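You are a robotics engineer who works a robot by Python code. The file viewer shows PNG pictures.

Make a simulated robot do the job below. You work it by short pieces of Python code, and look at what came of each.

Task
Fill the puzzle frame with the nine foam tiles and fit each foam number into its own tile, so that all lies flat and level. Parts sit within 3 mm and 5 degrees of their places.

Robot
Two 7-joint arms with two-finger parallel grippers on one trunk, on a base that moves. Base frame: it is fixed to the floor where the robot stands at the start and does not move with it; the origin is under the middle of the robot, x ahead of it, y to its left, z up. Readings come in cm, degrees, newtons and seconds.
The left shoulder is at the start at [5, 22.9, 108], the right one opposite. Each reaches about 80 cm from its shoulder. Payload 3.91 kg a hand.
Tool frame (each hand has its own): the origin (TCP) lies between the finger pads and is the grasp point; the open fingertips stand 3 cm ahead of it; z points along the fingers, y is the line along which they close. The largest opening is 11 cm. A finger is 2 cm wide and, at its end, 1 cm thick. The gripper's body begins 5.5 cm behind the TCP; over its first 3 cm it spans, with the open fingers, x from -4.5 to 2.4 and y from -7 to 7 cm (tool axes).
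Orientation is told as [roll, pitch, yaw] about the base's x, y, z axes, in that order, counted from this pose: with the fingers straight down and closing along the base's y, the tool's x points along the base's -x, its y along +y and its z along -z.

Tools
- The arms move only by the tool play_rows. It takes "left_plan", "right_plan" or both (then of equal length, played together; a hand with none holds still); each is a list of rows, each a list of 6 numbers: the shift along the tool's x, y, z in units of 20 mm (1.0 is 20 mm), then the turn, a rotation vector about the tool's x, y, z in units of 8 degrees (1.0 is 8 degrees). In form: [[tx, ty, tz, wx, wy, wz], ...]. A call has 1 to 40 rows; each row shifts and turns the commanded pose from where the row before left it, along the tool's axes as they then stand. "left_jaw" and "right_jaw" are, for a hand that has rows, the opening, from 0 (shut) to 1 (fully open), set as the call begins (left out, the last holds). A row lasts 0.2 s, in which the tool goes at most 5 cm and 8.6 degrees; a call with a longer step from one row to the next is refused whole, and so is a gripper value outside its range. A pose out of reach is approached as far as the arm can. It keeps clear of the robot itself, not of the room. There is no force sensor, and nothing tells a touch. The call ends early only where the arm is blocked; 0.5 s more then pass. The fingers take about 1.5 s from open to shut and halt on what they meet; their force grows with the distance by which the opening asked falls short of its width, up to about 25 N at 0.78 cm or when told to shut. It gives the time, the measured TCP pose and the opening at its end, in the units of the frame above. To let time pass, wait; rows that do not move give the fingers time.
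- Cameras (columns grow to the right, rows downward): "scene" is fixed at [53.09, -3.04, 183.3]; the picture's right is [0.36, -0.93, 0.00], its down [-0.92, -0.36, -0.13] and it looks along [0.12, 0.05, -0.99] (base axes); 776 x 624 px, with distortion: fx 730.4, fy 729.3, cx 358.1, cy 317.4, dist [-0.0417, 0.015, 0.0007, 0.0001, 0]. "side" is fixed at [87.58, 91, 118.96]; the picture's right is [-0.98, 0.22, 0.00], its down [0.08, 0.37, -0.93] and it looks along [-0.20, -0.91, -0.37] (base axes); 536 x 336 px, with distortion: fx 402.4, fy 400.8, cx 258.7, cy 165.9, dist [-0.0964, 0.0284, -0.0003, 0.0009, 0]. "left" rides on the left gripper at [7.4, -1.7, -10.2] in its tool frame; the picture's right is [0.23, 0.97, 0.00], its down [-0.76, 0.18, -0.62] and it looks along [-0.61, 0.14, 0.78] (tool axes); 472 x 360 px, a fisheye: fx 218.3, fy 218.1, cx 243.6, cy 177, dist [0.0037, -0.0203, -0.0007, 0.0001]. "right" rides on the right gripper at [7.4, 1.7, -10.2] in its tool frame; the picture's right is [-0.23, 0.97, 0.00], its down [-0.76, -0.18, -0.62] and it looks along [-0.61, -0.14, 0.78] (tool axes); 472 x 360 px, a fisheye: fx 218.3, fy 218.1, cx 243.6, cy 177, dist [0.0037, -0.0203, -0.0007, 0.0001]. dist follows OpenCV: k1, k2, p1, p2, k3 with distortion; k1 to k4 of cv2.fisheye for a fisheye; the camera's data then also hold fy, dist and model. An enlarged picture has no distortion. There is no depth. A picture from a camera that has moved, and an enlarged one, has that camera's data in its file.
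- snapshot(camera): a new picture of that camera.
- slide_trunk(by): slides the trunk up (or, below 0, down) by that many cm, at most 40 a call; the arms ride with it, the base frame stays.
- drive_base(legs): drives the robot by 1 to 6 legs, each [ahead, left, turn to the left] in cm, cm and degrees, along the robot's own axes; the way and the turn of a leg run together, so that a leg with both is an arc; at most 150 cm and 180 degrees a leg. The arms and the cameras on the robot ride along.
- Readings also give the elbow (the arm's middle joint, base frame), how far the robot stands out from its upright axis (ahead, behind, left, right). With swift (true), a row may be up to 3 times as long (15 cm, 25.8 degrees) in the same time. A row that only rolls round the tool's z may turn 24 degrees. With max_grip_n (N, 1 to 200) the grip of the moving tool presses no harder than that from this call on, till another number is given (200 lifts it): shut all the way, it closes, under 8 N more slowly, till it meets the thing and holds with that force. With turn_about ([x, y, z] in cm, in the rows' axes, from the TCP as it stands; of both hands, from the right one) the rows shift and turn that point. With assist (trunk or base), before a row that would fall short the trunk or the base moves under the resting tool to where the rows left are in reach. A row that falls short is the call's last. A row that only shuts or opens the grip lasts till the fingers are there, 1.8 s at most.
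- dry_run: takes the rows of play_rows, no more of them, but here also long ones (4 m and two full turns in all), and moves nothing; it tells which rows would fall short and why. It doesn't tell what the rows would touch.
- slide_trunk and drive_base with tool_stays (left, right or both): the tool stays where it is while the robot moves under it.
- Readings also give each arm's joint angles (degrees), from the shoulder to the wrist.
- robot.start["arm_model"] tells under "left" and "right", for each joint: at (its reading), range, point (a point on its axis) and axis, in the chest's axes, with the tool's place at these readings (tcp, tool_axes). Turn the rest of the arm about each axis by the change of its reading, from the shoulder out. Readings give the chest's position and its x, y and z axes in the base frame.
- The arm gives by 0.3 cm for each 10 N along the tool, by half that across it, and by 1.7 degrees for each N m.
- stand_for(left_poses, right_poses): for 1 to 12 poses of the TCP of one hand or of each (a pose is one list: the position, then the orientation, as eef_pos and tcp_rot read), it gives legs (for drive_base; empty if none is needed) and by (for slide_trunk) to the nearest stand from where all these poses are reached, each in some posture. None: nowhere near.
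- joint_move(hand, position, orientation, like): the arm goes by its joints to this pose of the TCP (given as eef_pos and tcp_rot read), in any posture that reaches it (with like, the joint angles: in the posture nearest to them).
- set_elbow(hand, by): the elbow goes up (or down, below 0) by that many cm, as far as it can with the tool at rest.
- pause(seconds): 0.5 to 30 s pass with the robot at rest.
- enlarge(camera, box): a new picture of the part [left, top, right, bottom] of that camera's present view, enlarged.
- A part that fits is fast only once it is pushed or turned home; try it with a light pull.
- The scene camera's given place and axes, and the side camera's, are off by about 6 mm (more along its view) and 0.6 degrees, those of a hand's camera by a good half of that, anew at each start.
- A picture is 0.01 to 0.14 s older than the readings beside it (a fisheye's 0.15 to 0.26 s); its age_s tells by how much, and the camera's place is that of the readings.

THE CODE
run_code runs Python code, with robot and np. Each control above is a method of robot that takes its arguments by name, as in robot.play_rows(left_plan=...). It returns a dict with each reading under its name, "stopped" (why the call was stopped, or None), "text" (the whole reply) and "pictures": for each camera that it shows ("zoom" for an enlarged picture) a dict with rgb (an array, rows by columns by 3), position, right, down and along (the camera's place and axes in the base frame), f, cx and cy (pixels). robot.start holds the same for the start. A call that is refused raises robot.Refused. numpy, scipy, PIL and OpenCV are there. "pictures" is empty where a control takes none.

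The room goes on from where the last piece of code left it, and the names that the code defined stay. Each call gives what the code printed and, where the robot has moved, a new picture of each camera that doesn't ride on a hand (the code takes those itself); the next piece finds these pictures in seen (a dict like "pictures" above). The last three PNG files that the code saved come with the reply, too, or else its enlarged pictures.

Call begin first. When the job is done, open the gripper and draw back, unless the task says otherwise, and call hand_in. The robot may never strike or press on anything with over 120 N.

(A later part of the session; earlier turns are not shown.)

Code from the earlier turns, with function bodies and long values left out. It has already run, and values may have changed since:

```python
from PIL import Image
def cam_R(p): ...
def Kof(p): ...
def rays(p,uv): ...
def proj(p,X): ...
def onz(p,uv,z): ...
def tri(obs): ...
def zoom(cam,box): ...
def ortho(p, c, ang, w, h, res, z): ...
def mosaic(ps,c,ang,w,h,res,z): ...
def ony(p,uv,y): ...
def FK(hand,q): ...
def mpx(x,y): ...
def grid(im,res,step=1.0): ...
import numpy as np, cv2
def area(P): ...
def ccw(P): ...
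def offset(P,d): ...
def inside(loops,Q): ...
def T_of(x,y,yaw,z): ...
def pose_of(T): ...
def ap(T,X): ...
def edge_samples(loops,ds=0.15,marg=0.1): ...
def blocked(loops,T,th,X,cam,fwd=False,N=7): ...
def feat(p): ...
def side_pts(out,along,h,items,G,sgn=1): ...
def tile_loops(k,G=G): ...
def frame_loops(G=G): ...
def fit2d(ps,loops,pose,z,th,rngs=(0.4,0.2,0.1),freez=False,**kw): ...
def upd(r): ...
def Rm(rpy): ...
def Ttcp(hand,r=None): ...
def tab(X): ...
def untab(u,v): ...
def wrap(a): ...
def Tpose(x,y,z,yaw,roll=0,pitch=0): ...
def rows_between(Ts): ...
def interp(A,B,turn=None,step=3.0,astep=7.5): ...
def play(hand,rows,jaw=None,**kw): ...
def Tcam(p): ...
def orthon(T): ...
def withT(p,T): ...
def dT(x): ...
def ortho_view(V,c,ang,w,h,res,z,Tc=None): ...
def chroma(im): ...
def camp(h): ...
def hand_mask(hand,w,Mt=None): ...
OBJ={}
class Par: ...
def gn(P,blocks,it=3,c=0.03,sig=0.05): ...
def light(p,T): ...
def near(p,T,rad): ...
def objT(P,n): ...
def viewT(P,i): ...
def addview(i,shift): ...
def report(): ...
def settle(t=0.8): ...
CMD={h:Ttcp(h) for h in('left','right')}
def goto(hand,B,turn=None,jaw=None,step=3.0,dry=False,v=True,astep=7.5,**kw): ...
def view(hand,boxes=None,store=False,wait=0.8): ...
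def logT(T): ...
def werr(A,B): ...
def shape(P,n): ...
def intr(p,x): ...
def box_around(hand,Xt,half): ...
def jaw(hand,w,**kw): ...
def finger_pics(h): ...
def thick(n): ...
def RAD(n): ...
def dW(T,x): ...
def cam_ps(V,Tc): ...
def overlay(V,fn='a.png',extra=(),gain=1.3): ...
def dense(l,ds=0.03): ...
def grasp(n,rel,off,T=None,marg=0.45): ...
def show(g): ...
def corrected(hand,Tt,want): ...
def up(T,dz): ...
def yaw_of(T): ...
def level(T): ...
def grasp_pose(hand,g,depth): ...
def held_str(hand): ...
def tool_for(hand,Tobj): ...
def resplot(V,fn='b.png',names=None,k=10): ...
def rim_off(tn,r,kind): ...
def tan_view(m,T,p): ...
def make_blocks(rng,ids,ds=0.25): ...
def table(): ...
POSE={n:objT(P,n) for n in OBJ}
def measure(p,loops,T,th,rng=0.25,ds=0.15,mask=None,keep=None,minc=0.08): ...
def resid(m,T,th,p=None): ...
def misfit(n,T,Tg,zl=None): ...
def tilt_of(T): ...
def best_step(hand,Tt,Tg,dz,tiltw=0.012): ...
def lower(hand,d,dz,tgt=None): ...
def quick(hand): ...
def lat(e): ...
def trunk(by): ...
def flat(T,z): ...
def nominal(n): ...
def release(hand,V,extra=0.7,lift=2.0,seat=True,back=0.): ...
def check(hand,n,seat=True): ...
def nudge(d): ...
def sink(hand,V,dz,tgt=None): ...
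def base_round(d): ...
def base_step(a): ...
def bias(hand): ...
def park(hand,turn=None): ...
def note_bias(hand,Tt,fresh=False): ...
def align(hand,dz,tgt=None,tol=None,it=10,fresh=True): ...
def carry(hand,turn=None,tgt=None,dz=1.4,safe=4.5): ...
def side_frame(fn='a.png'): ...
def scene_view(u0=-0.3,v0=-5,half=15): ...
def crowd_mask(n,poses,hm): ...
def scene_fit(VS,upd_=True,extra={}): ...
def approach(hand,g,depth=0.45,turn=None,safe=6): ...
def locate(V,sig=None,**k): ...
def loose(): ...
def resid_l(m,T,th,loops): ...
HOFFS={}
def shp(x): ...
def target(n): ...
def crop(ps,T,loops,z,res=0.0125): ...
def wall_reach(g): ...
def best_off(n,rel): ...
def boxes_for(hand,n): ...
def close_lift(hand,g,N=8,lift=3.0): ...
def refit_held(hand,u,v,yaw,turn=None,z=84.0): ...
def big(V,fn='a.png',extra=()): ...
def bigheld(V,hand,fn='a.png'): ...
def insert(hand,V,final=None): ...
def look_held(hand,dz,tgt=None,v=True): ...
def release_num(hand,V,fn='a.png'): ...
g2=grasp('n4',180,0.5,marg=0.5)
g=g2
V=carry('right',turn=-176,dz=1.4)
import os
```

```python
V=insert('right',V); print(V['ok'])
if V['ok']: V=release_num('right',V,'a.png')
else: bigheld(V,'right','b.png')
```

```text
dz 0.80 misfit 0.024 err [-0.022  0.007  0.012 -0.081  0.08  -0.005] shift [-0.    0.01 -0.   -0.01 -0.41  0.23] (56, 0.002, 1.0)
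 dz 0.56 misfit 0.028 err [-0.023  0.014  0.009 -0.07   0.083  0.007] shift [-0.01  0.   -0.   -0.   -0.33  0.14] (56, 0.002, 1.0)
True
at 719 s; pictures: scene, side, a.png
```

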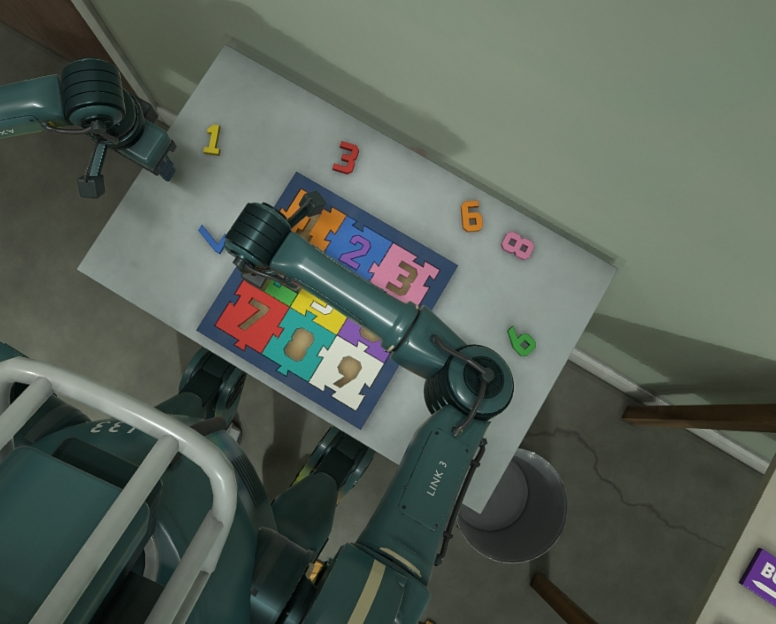

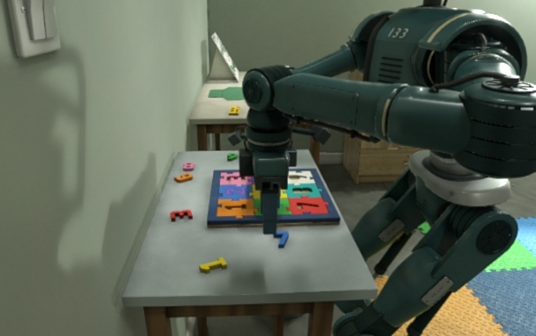

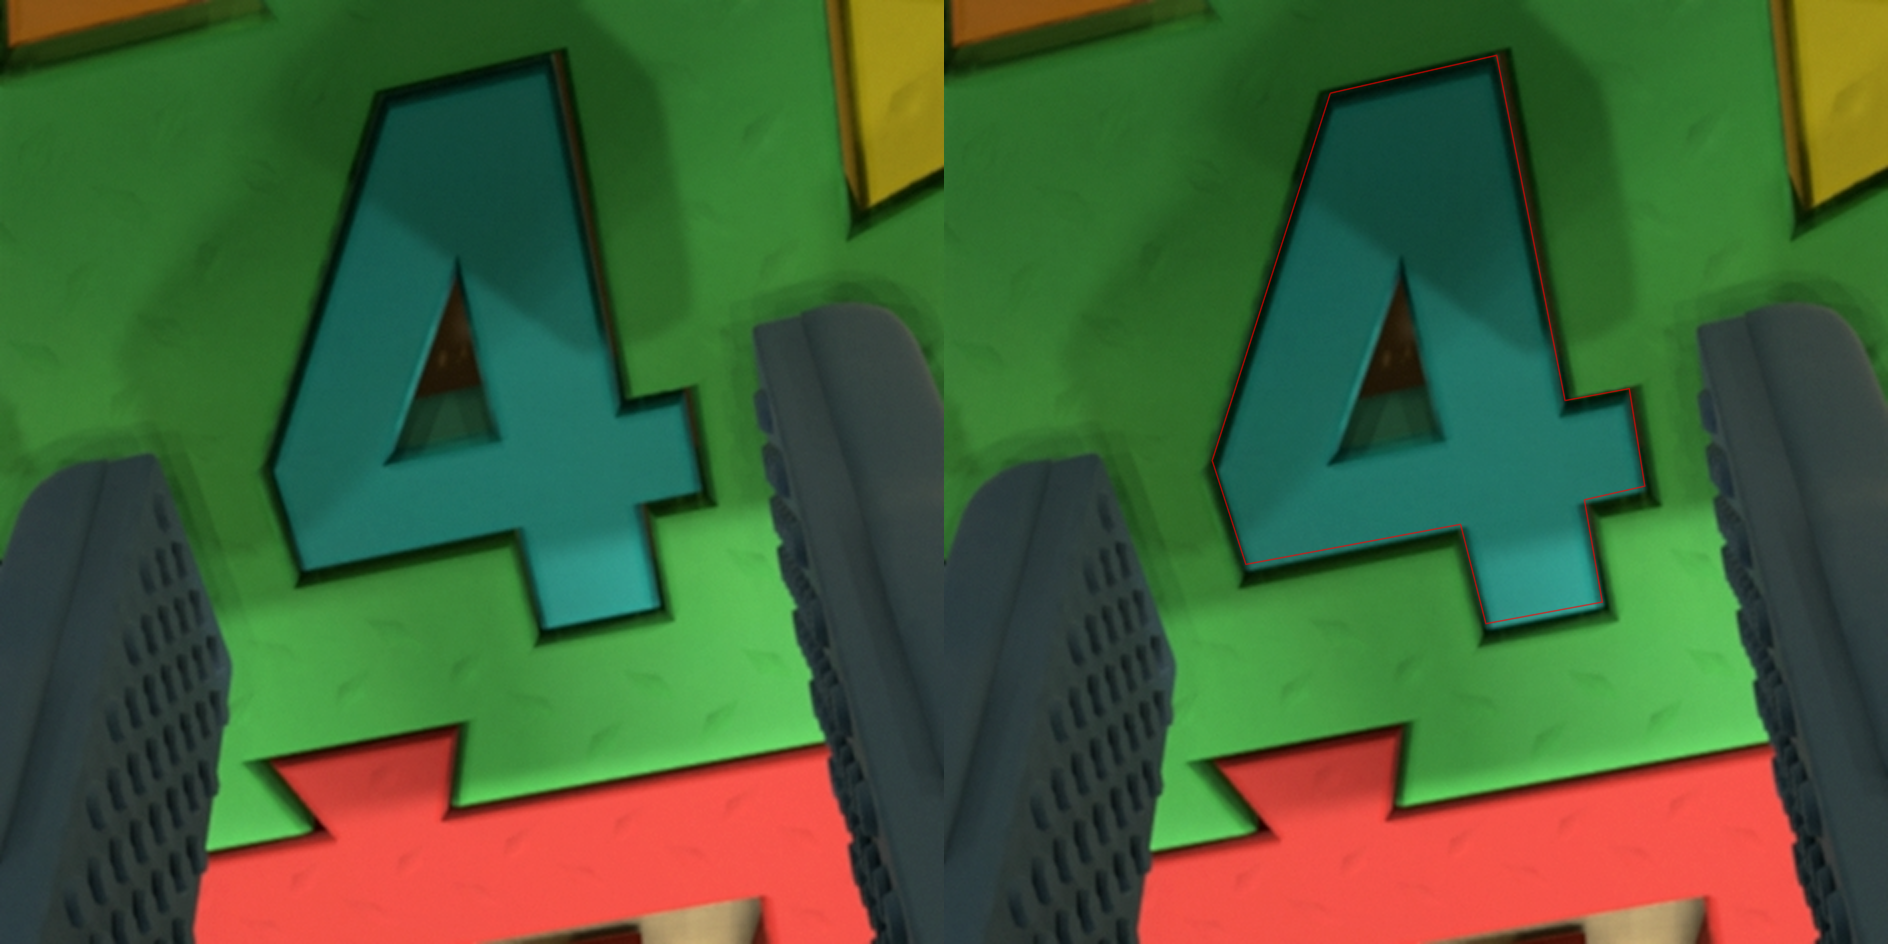

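```python
goto('right',up(CMD['right'],6),v=False)
g=grasp('n8',90,0,marg=0.5); show(g); print(wall_reach(g))
g6=grasp('n6',0,-0.9,marg=0.5); show(g6); print(wall_reach(g6))
T=Tpose(*untab(20,7),87,g['yaw'])
print(goto('right',T,183,dry=True))
goto('right',T,183)
print(goto('right',up(grasp_pose('right',g,0.45),6),dry=True))
print(goto('right',grasp_pose('right',g,0.45),dry=True))
print(goto('right',grasp_pose('right',g6,0.45),dry=True))
print(np.round(OBJ['n8']['loops'][0],2), len(OBJ['n8']['loops']))
```

```text
n8 rel 90 w 4.60 overlap [-0.9  0.9] safe 0.0 room {} hand yaw -7.0 at [20.167 15.812]
20.511957921770207
n6 rel 0 w 2.97 overlap [-0.8   0.79] safe 0.0 room {} hand yaw 25.4 at [12.547 15.494]
20.730567249001776
every row is in reach
right [75.03, -14.42, 86.88] [-0.1, 0.1, -7.5] w 4.18 err [-0.24  0.47 -0.12] q [81.5, 42.1, -86.1, 94.0, -96.4, 88.9, -130.0]
every row is in reach
every row is in reach
every row is in reach
[[-1.51  1.69]
 [-1.51  0.41]
 [-1.12 -0.  ]
 [-1.51 -0.41]
 [-1.51 -1.7 ]
 [-0.9  -2.3 ]
 [ 0.9  -2.3 ]
 [ 1.5  -1.7 ]
 [ 1.5  -0.4 ]
 [ 1.11 -0.  ]
 [ 1.5   0.4 ]
 [ 1.5   1.69]
 [ 0.9   2.3 ]
 [-0.9   2.3 ]] 1
at 725 s; pictures: scene, side
```

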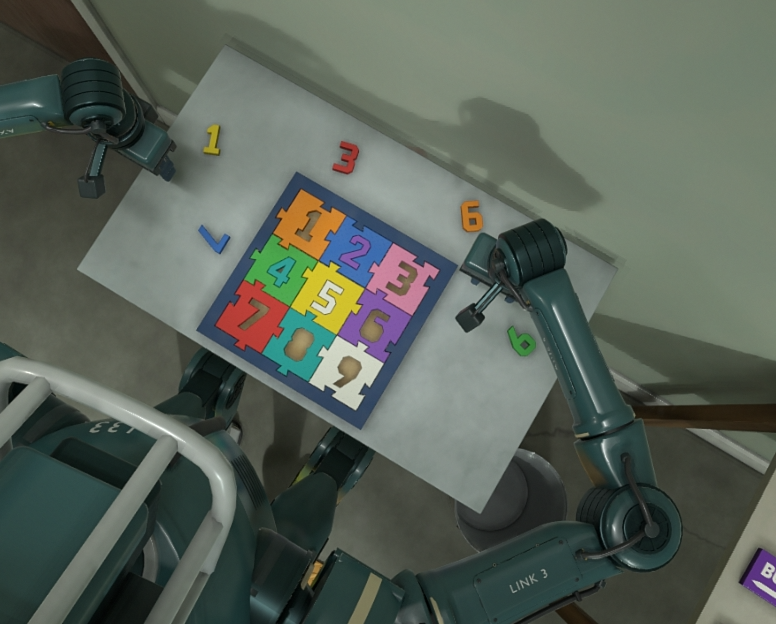

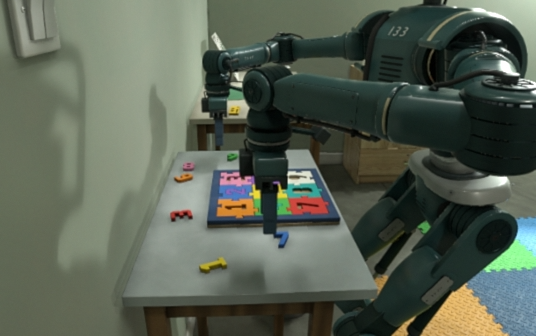

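```python
V=approach('right',g)
big(V,'a.png',[('n8',POSE['n8'],(255,0,0),-0.05)])
r=robot.enlarge(camera='side',box=[120,40,280,200]); Image.fromarray(r['pictures']['zoom']['rgb']).save('b.png')
```

```text
right [83.5, -16.27, 85.56] [-0.1, 0.3, -7.7] w 5.58 err [-0.42  0.31  0.07] q [81.6, 29.3, -86.0, 65.8, -96.5, 87.2, -145.3]
 hover err [-0.28 -0.26  0.09 -0.24  0.21 -0.14] w 5.58 (261, 0.004, 1.0)
 hover err [-0.07 -0.08 -0.03 -0.21  0.17 -0.11] w 5.58 (306, 0.003, 1.0)
 grip err [-0.14  0.01 -0.02 -0.16  0.18 -0.15] (287, 0.003, 1.0)
 grip err [-0.04 -0.08 -0.04 -0.01 -0.25 -0.18] (289, 0.003, 1.0)
at 733 s; pictures: scene, side, a.png, b.png
```

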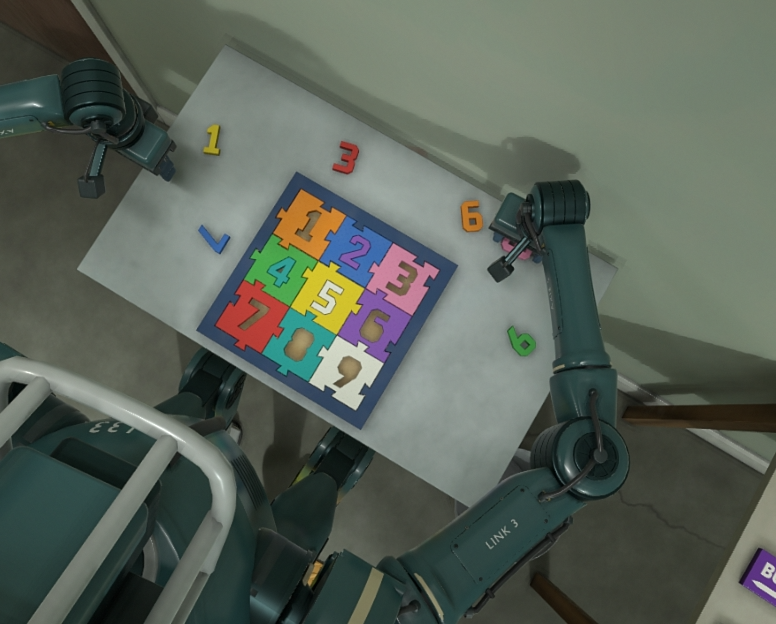

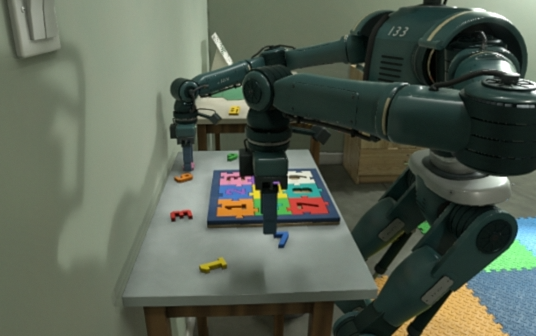

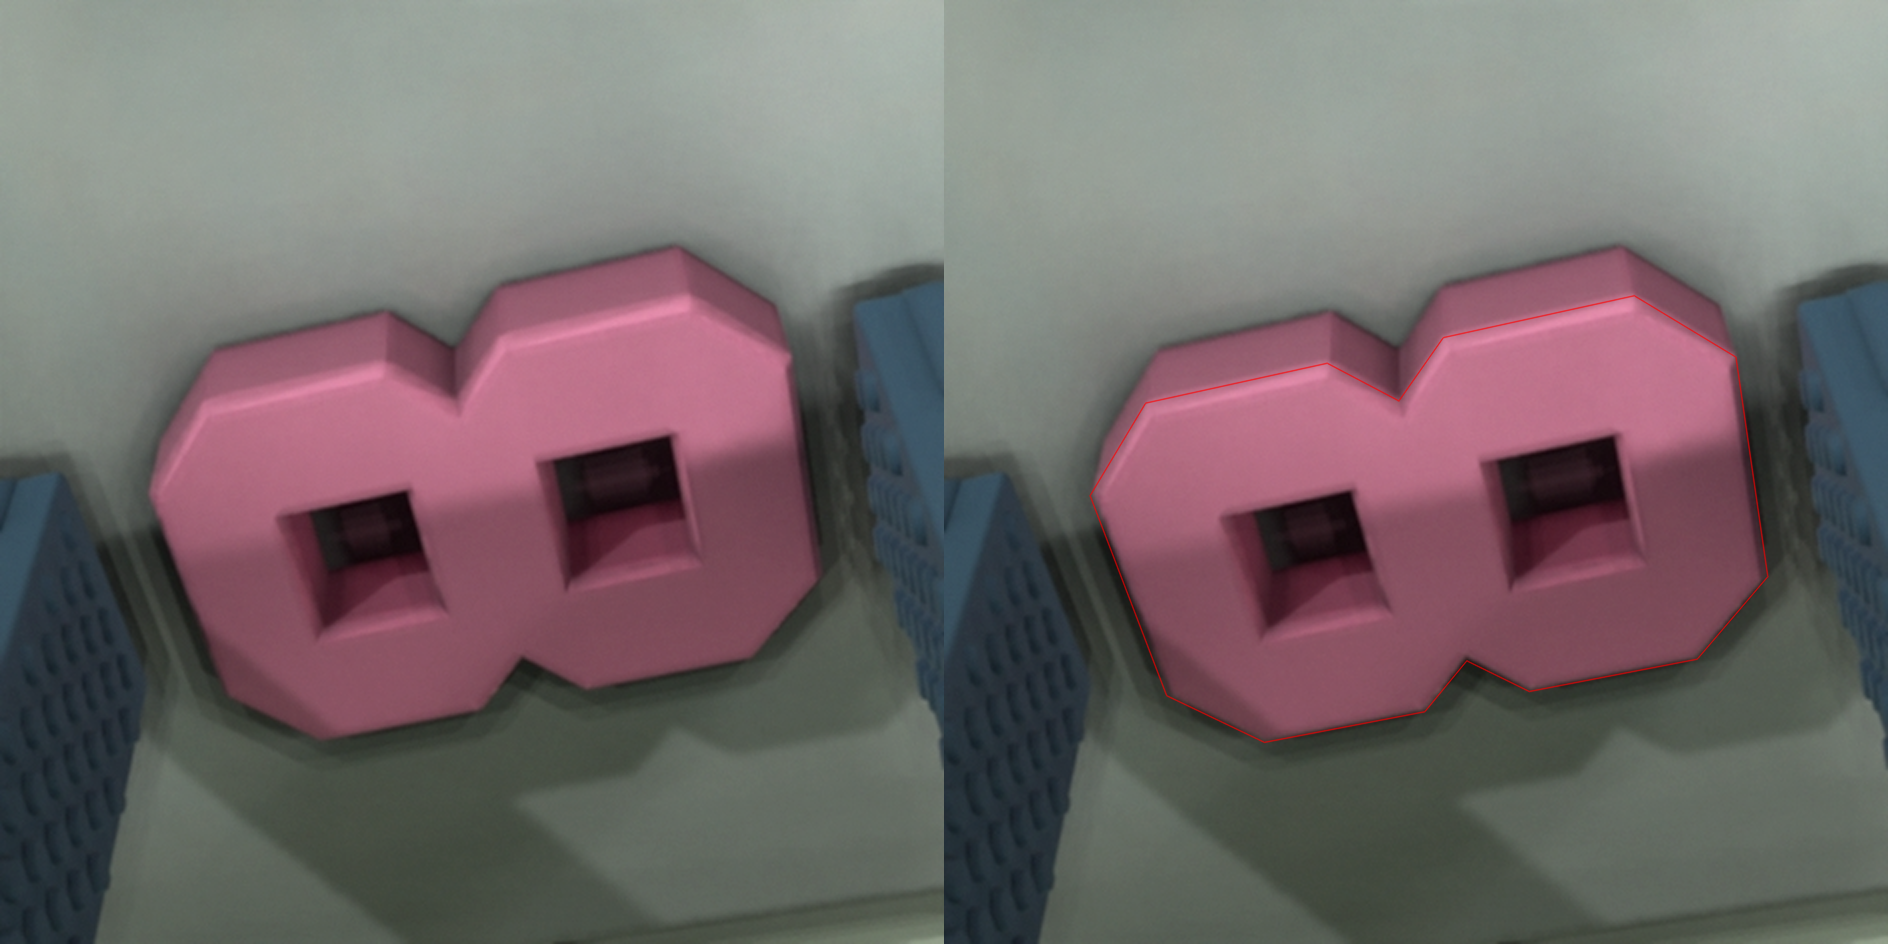

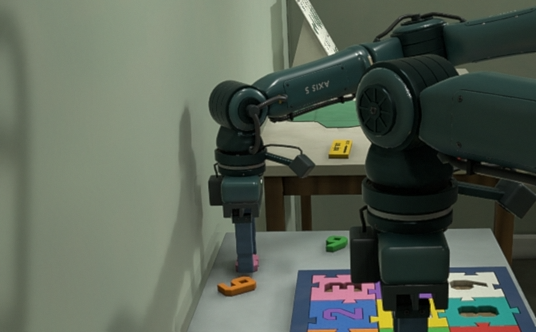

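```python
p=cam_ps(V,V['L']['Tc'])[6]
im=mosaic([p],POSE['n8'][:2,3],pose_of(POSE['n8'])[2],4,5.6,0.008,POSE['n8'][2,3]-0.02)
im=cv2.convertScaleAbs(im,alpha=1.4)
Image.fromarray(np.hstack([im,im[::-1,::-1],cv2.addWeighted(im,.5,im[::-1,::-1].copy(),.5,0)])).save('a.png'); print(HOFFS)
```

```text
{1: array([ 0.104,  0.009, -0.168]), 2: array([-0.007,  0.004, -0.002]), 3: array([-0.007,  0.008,  0.098]), 4: array([0.029, 0.003, 0.17 ]), 5: array([0., 0., 0.]), 6: array([ 0.01 ,  0.004, -0.007]), 7: array([-0.024,  0.001, -0.597]), 8: array([0.003, 0.006, 0.014]), 9: array([-0.005,  0.019, -0.009])}
at 733 s; pictures: a.png
```

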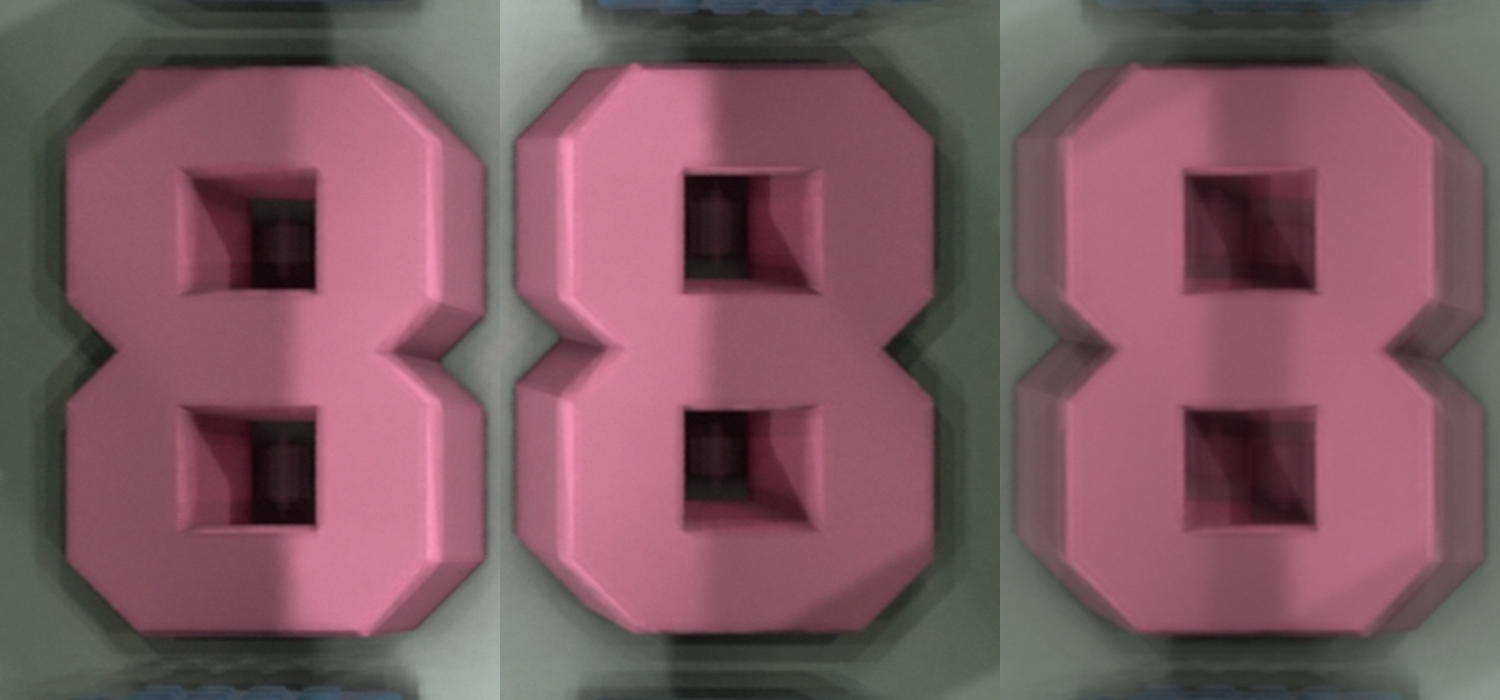

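```python
POSE['n8']=POSE['n8']@np.diag([-1.,-1,1,1])
g=grasp('n8',-90,0,marg=0.5); show(g)
V=close_lift('right',g,lift=4); os.remove('c.png')
goto('right',Tpose(*untab(18,5),85.5,g['yaw']))
V=carry('right',turn=-93,dz=1.4); bigheld(V,'right'); print(V['m'],V['e'].round(3))
```

```text
n8 rel -90 w 4.60 overlap [-0.9  0.9] safe 0.0 room {} hand yaw -6.9 at [20.145 15.809]
 closed 4.61 4.58 expected 4.6
  n8 in hand at [-0.018  0.052  2.434] tilt [-0.24  0.03] (194, 0.002, 1.0) vs plan [-0.03 -0.05  0.13]
  after lift shift [ 0.01 -0.    0.01 -0.1   0.3  -0.05] w 4.58 (194, 0.004, 1.0)
right [73.58, -12.16, 85.37] [-0.3, -0.5, -7.6] w 4.58 err [-0.05  0.42 -0.13] q [79.4, 41.2, -86.6, 98.4, -98.9, 87.6, -124.6]
right [58.22, 9.0, 84.88] [0.2, -0.3, -100.3] w 4.58 err [-0.04  0.63  0.02] q [71.7, 14.7, -86.9, 120.1, -106.3, 97.7, 14.8]
 cam [ 0.08  0.03 -0.07  0.01 -0.06  0.01] {'t3': (18, 0.007, 0.78), 't6': (38, 0.013, 1.0), 'n6': (20, 0.008, 0.95), 't7': (178, 0.006, 1.0), 't9': (36, 0.007, 0.83), 'f': (126, 0.004, 1.0), 'n8': (194, 0.006, 0.95)}
 dz 1.40 misfit 0.372 err [ 0.157  0.332  0.078 -0.079 -0.048  0.128] shift [ 0.04  0.01 -0.   -0.01 -1.85  0.09] (194, 0.006, 0.95)
   arm [-0.4 -0.3 -0.1  0.   0.   0. ]
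 dz 1.40 misfit 0.067 err [-0.057  0.03  -0.036 -0.094 -0.069  0.138] shift [-0.01  0.01  0.   -0.01  0.11  0.13] (73, 0.002, 1.0)
   arm [-0.   0.1  0.   0.   0.   0. ]
 dz 1.40 misfit 0.167 err [ 0.008  0.162 -0.023 -0.066 -0.039  0.141] shift [-0.01  0.01  0.   -0.01  0.13  0.13] (73, 0.002, 1.0)
   arm [-0.1  0.   0.   0.   0.   0. ]
 dz 1.40 misfit 0.143 err [-0.081  0.112 -0.022 -0.037 -0.03   0.143] shift [-0.    0.    0.   -0.    0.12  0.14] (71, 0.002, 1.0)
   base [ 0.1 -0.1]
 dz 1.40 misfit 0.018 err [-0.006  0.012 -0.026 -0.131 -0.012  0.15 ] shift [-0.01  0.01  0.   -0.01  0.1   0.13] (73, 0.002, 1.0)
0.017693821018954958 [-0.006  0.012 -0.026 -0.131 -0.012  0.15 ]
at 749 s; pictures: scene, side, a.png
```

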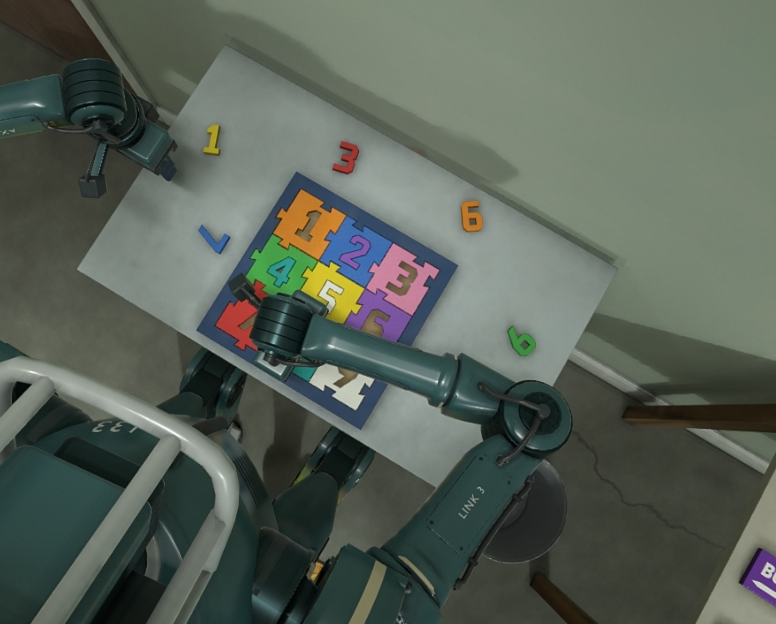

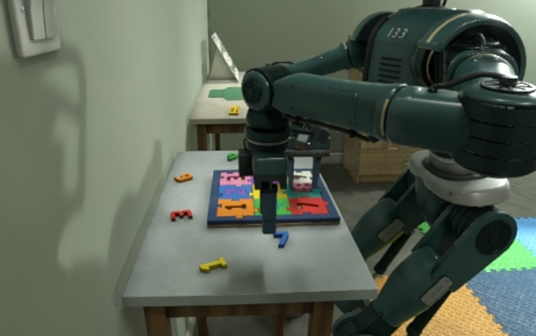

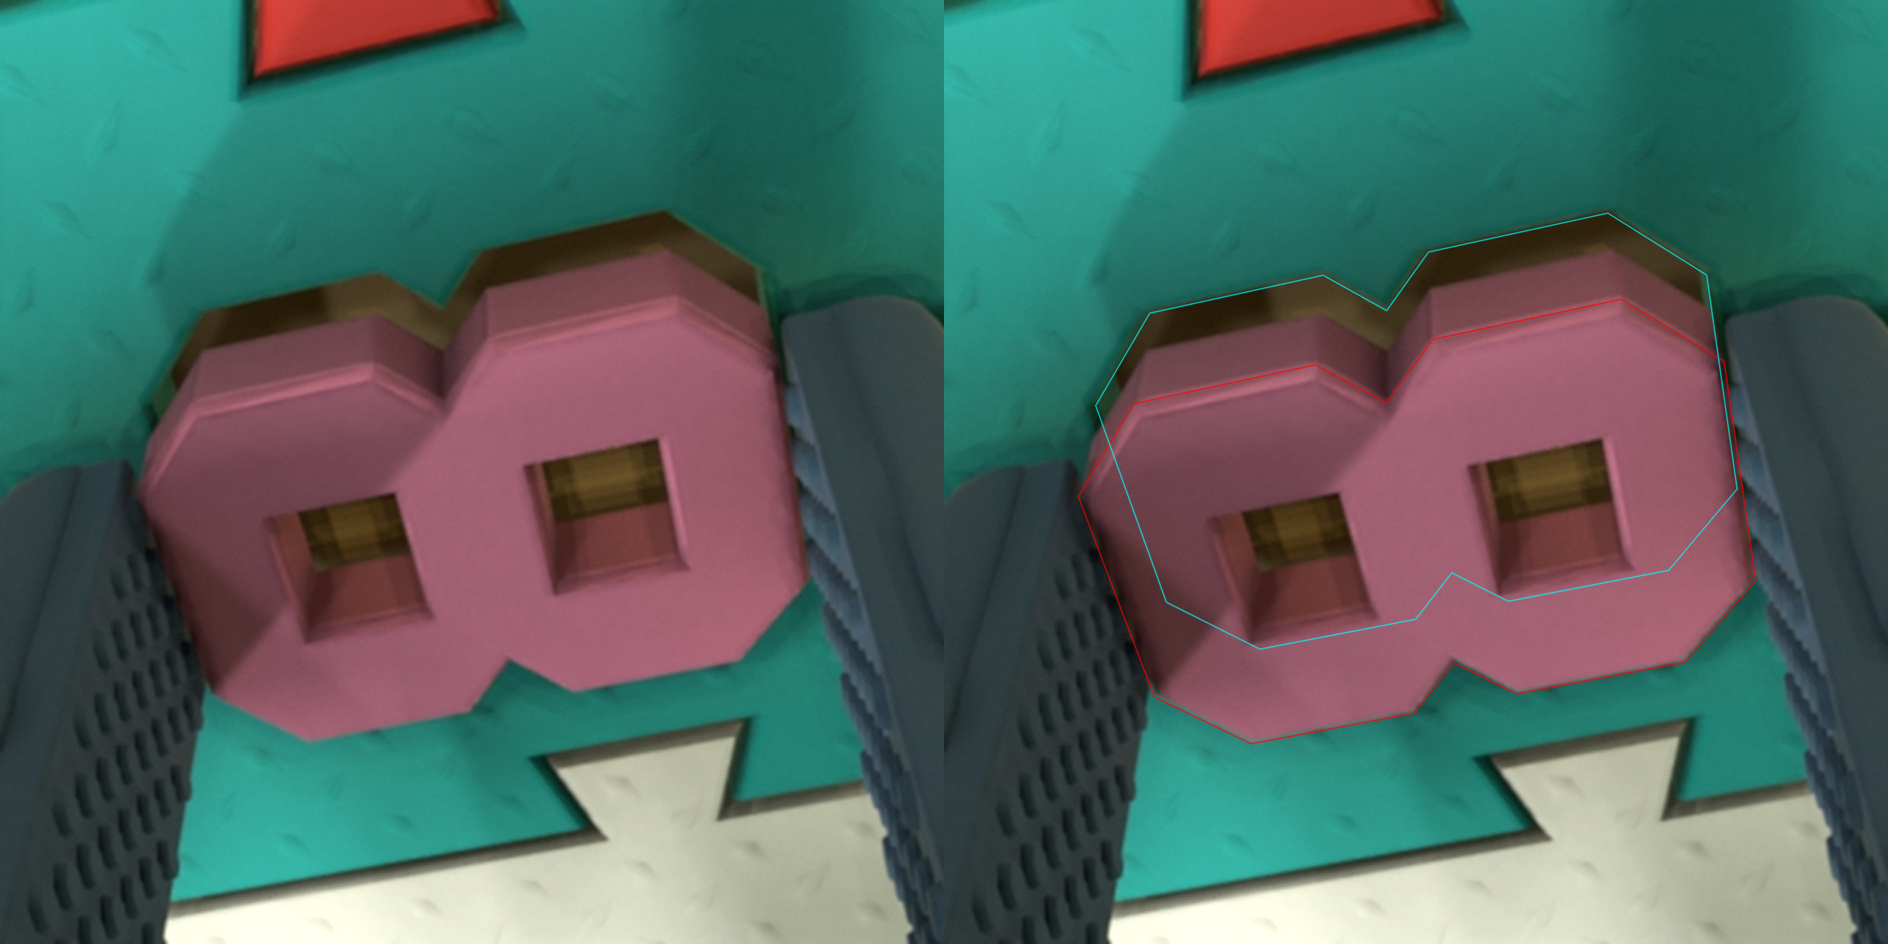

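```python
V=insert('right',V); print(V['ok'])
if V['ok']: V=release_num('right',V,'a.png')
else: bigheld(V,'right','b.png')
```

```text
dz 0.80 misfit 0.018 err [-0.013 -0.    -0.032 -0.036 -0.042  0.166] shift [-0.01  0.    0.   -0.    0.04  0.06] (73, 0.002, 1.0)
 dz 0.60 misfit 0.017 err [-0.001  0.011 -0.012 -0.023 -0.08   0.146] shift [-0.01  0.    0.   -0.   -0.01  0.05] (73, 0.002, 1.0)
True
at 754 s; pictures: scene, side, a.png
```

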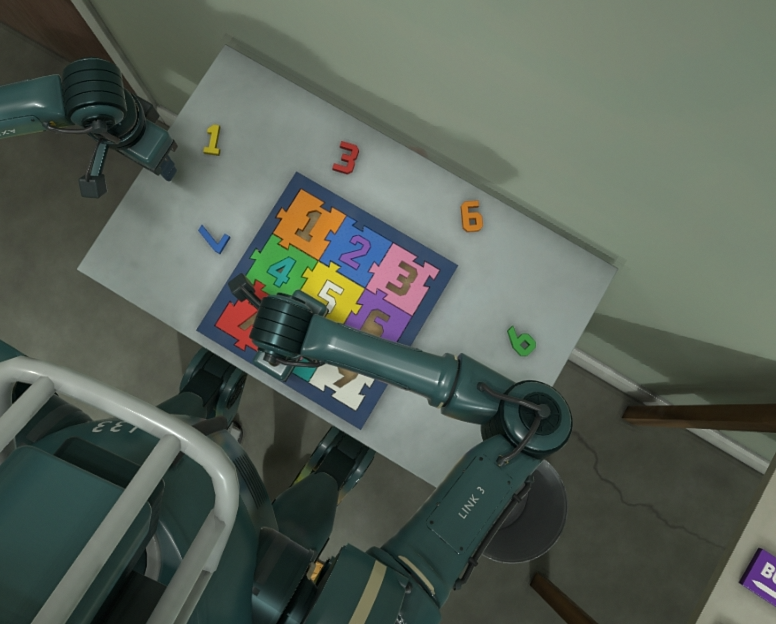

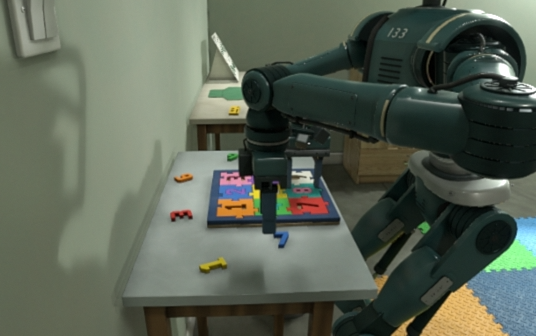

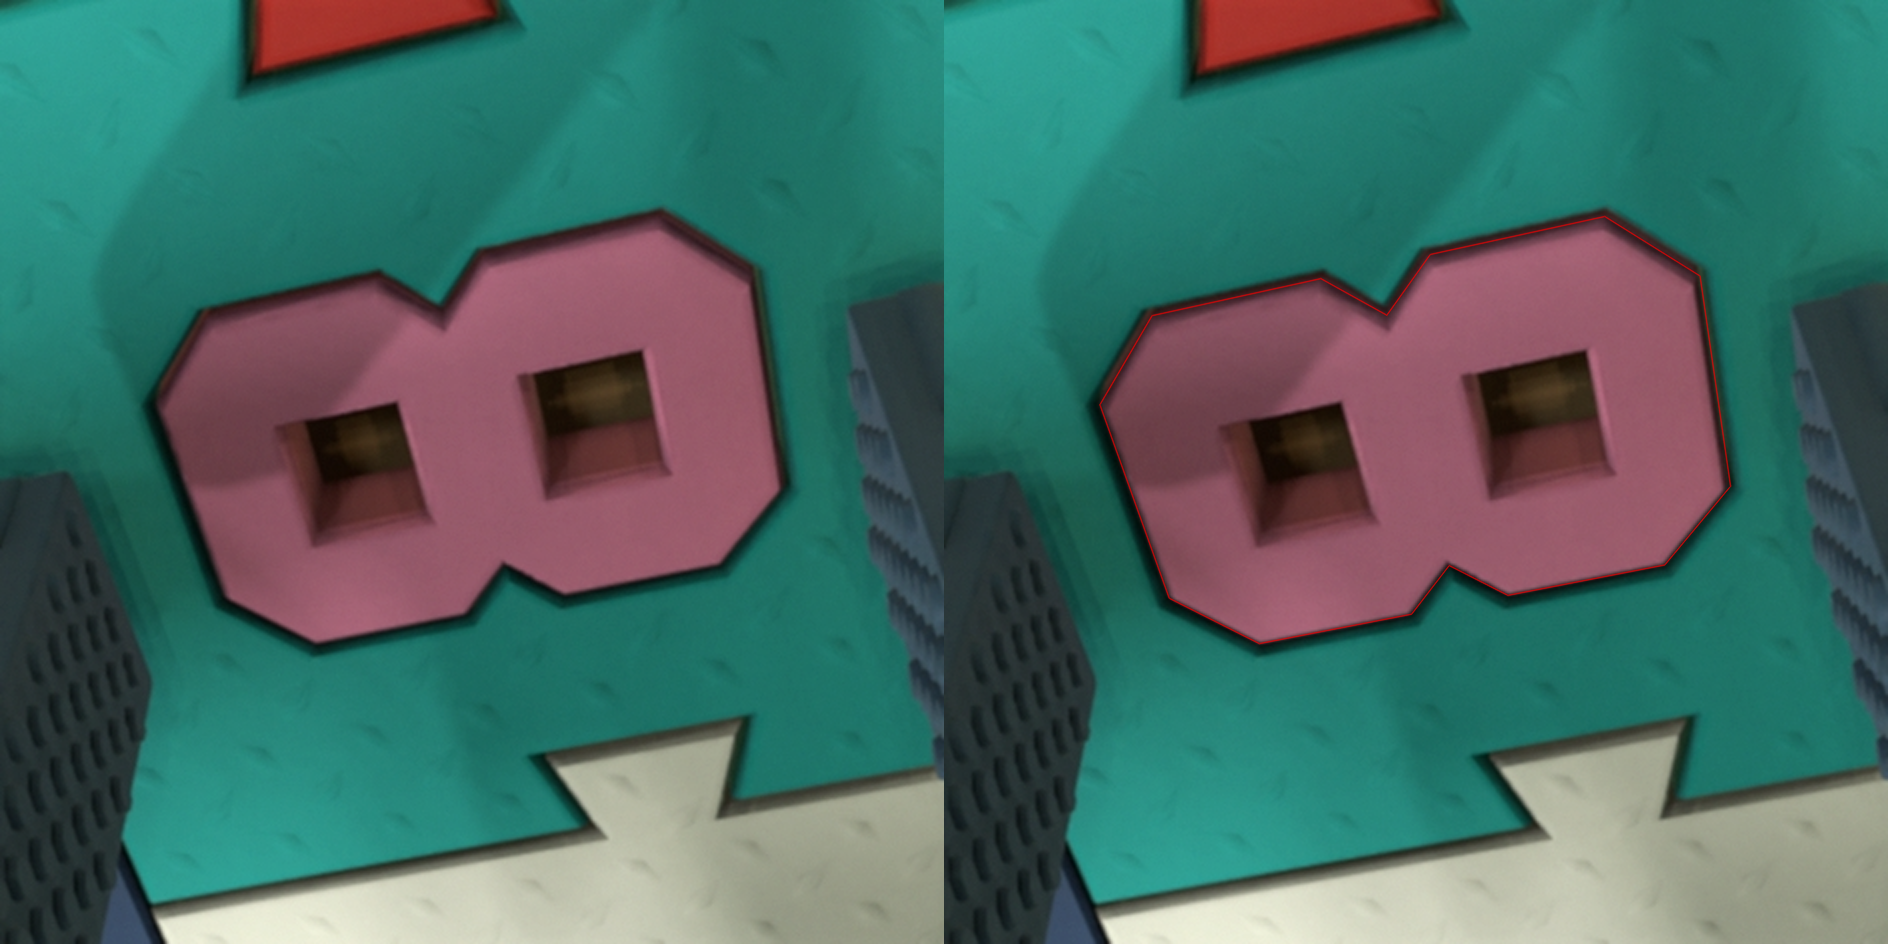

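```python
goto('right',up(CMD['right'],6),v=False)
g=grasp('n6',0,-0.9,marg=0.5); show(g); print(wall_reach(g))
T=Tpose(*untab(12.5,7),87,g['yaw'])
print(goto('right',T,125,dry=True))
goto('right',T,125)
print(goto('right',up(grasp_pose('right',g,0.45),6),dry=True))
print(goto('right',grasp_pose('right',g,0.45),dry=True))
print(robot.start['arm_model']['right'])
im=np.full((600,1000,3),255,np.uint8)
for i,k in enumerate((6,9)):
    for l,col in((OBJ['t%d'%k]['loops'][-1],(0,0,255)),(OBJ['n%d'%k]['loops'][0]+HOFFS[k][:2],(255,0,0))):
        cv2.polylines(im,[np.int32(l*[100,-100]+[250+500*i,300])],True,col,1,cv2.LINE_AA)
Image.fromarray(im).save('a.png')
```

```text
n6 rel 0 w 2.97 overlap [-0.8   0.79] safe 0.0 room {} hand yaw 25.4 at [12.547 15.494]
20.730567249001776
every row is in reach
right [76.38, -7.18, 86.96] [-0.1, 0.0, 25.1] w 5.46 err [-0.14  0.31 -0.04] q [82.7, 31.2, -87.2, 91.0, -96.3, 89.2, -154.7]
every row is in reach
every row is in reach
{'at': [107.66, 42.74, -70.4, 107.03, -66.3, 115.16, -108.01], 'range': [[-66.0, 170.0], [-23.0, 147.0], [-147.0, 147.0], [2.0, 144.0], [-164.0, 164.0], [-115.0, 115.0], [-172.0, 172.0]], 'point': [[5.0, -16.46, 0.0], [5.0, -22.9, 0.0], [11.51, -29.21, 2.07], [27.71, -42.55, 7.93], [32.04, -35.19, 12.75], [37.75, -17.64, 21.43], [37.75, -17.63, 15.93]], 'axis': [[0.0, -1.0, 0.0], [0.3033, 0.0, -0.9529], [0.6999, -0.6787, 0.2228], [-0.5027, -0.2464, 0.8286], [0.2803, 0.8603, 0.4258], [-0.9509, 0.3096, 0.0002], [0.0, 0.0007, -1.0]], 'slides': [False, False, False, False, False, False, False], 'tcp': [37.75, -17.62, 2.43], 'tool_axes': [[-1.0, 0.0005, 0.0], [0.0005, 1.0, 0.0007], [0.0, 0.0007, -1.0]]}
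at 759 s; pictures: scene, side, a.png
```

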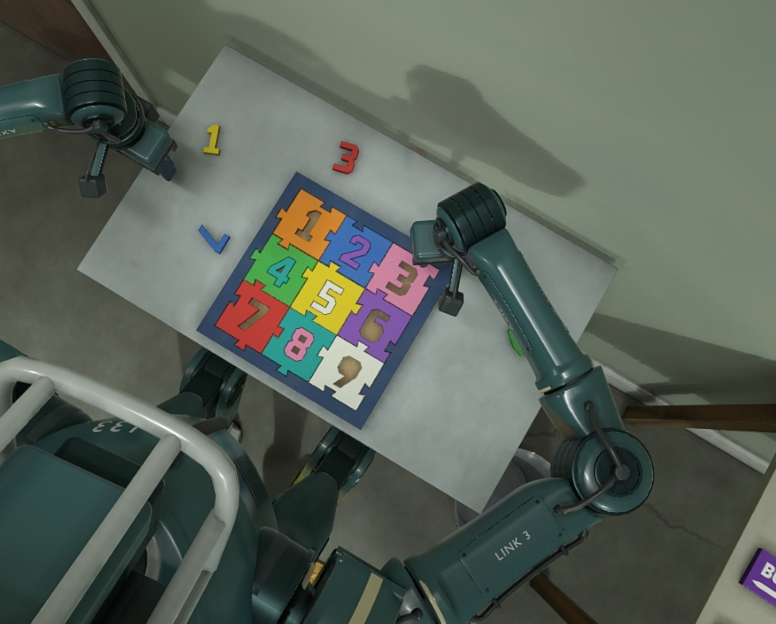

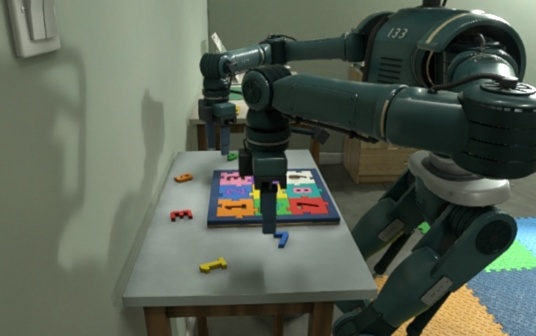

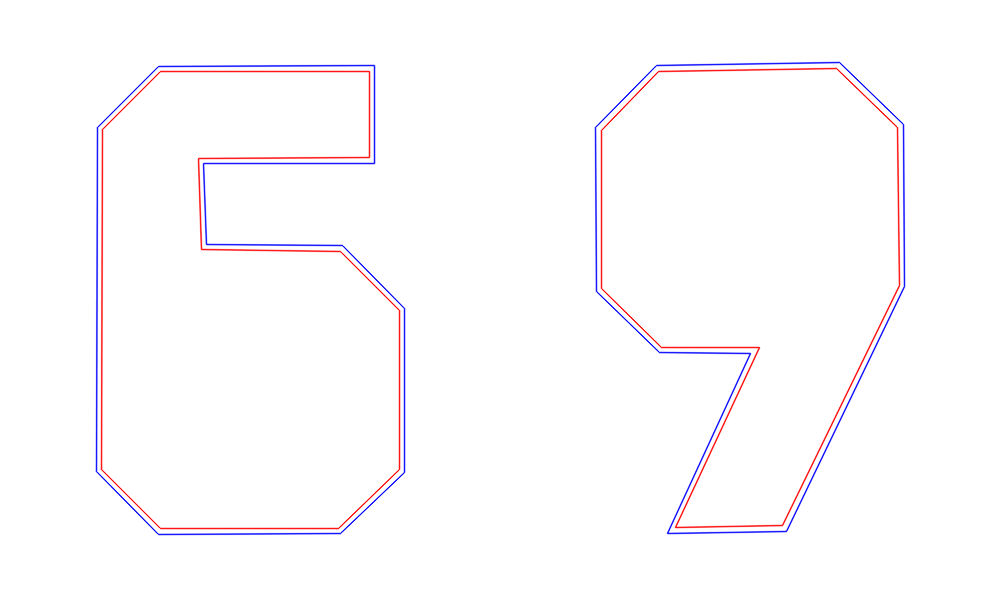

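```python
V=approach('right',g)
big(V,'a.png',[('n6',POSE['n6'],(255,0,0),-0.05)]); print(V['q'])
r=robot.enlarge(camera='side',box=[120,40,280,200]); Image.fromarray(r['pictures']['zoom']['rgb']).save('b.png')
```

```text
right [84.75, -8.72, 85.65] [0.0, 0.1, 24.9] w 3.97 err [-0.16  0.28  0.16] q [82.7, 20.0, -87.2, 63.3, -96.3, 87.3, -170.9]
 hover err [-0.09 -0.39  0.11 -0.16  0.09  0.05] w 3.97 (245, 0.006, 0.91)
 hover err [ 0.07 -0.03 -0.07 -0.13  0.11  0.04] w 3.97 (318, 0.005, 0.93)
 grip err [-0.03 -0.23  0.43 -0.12  0.07 -0.45] (244, 0.006, 0.89)
 grip err [ 0.03 -0.11  0.2  -0.17  0.08 -0.46] (299, 0.005, 0.92)
 grip err [-0.08 -0.08  0.06  0.02 -0.21 -0.1 ] (299, 0.005, 0.91)
[83.5, 18.6, -101.3, 60.2, -88.8, 75.1, -172.5]
at 769 s; pictures: scene, side, a.png, b.png
```

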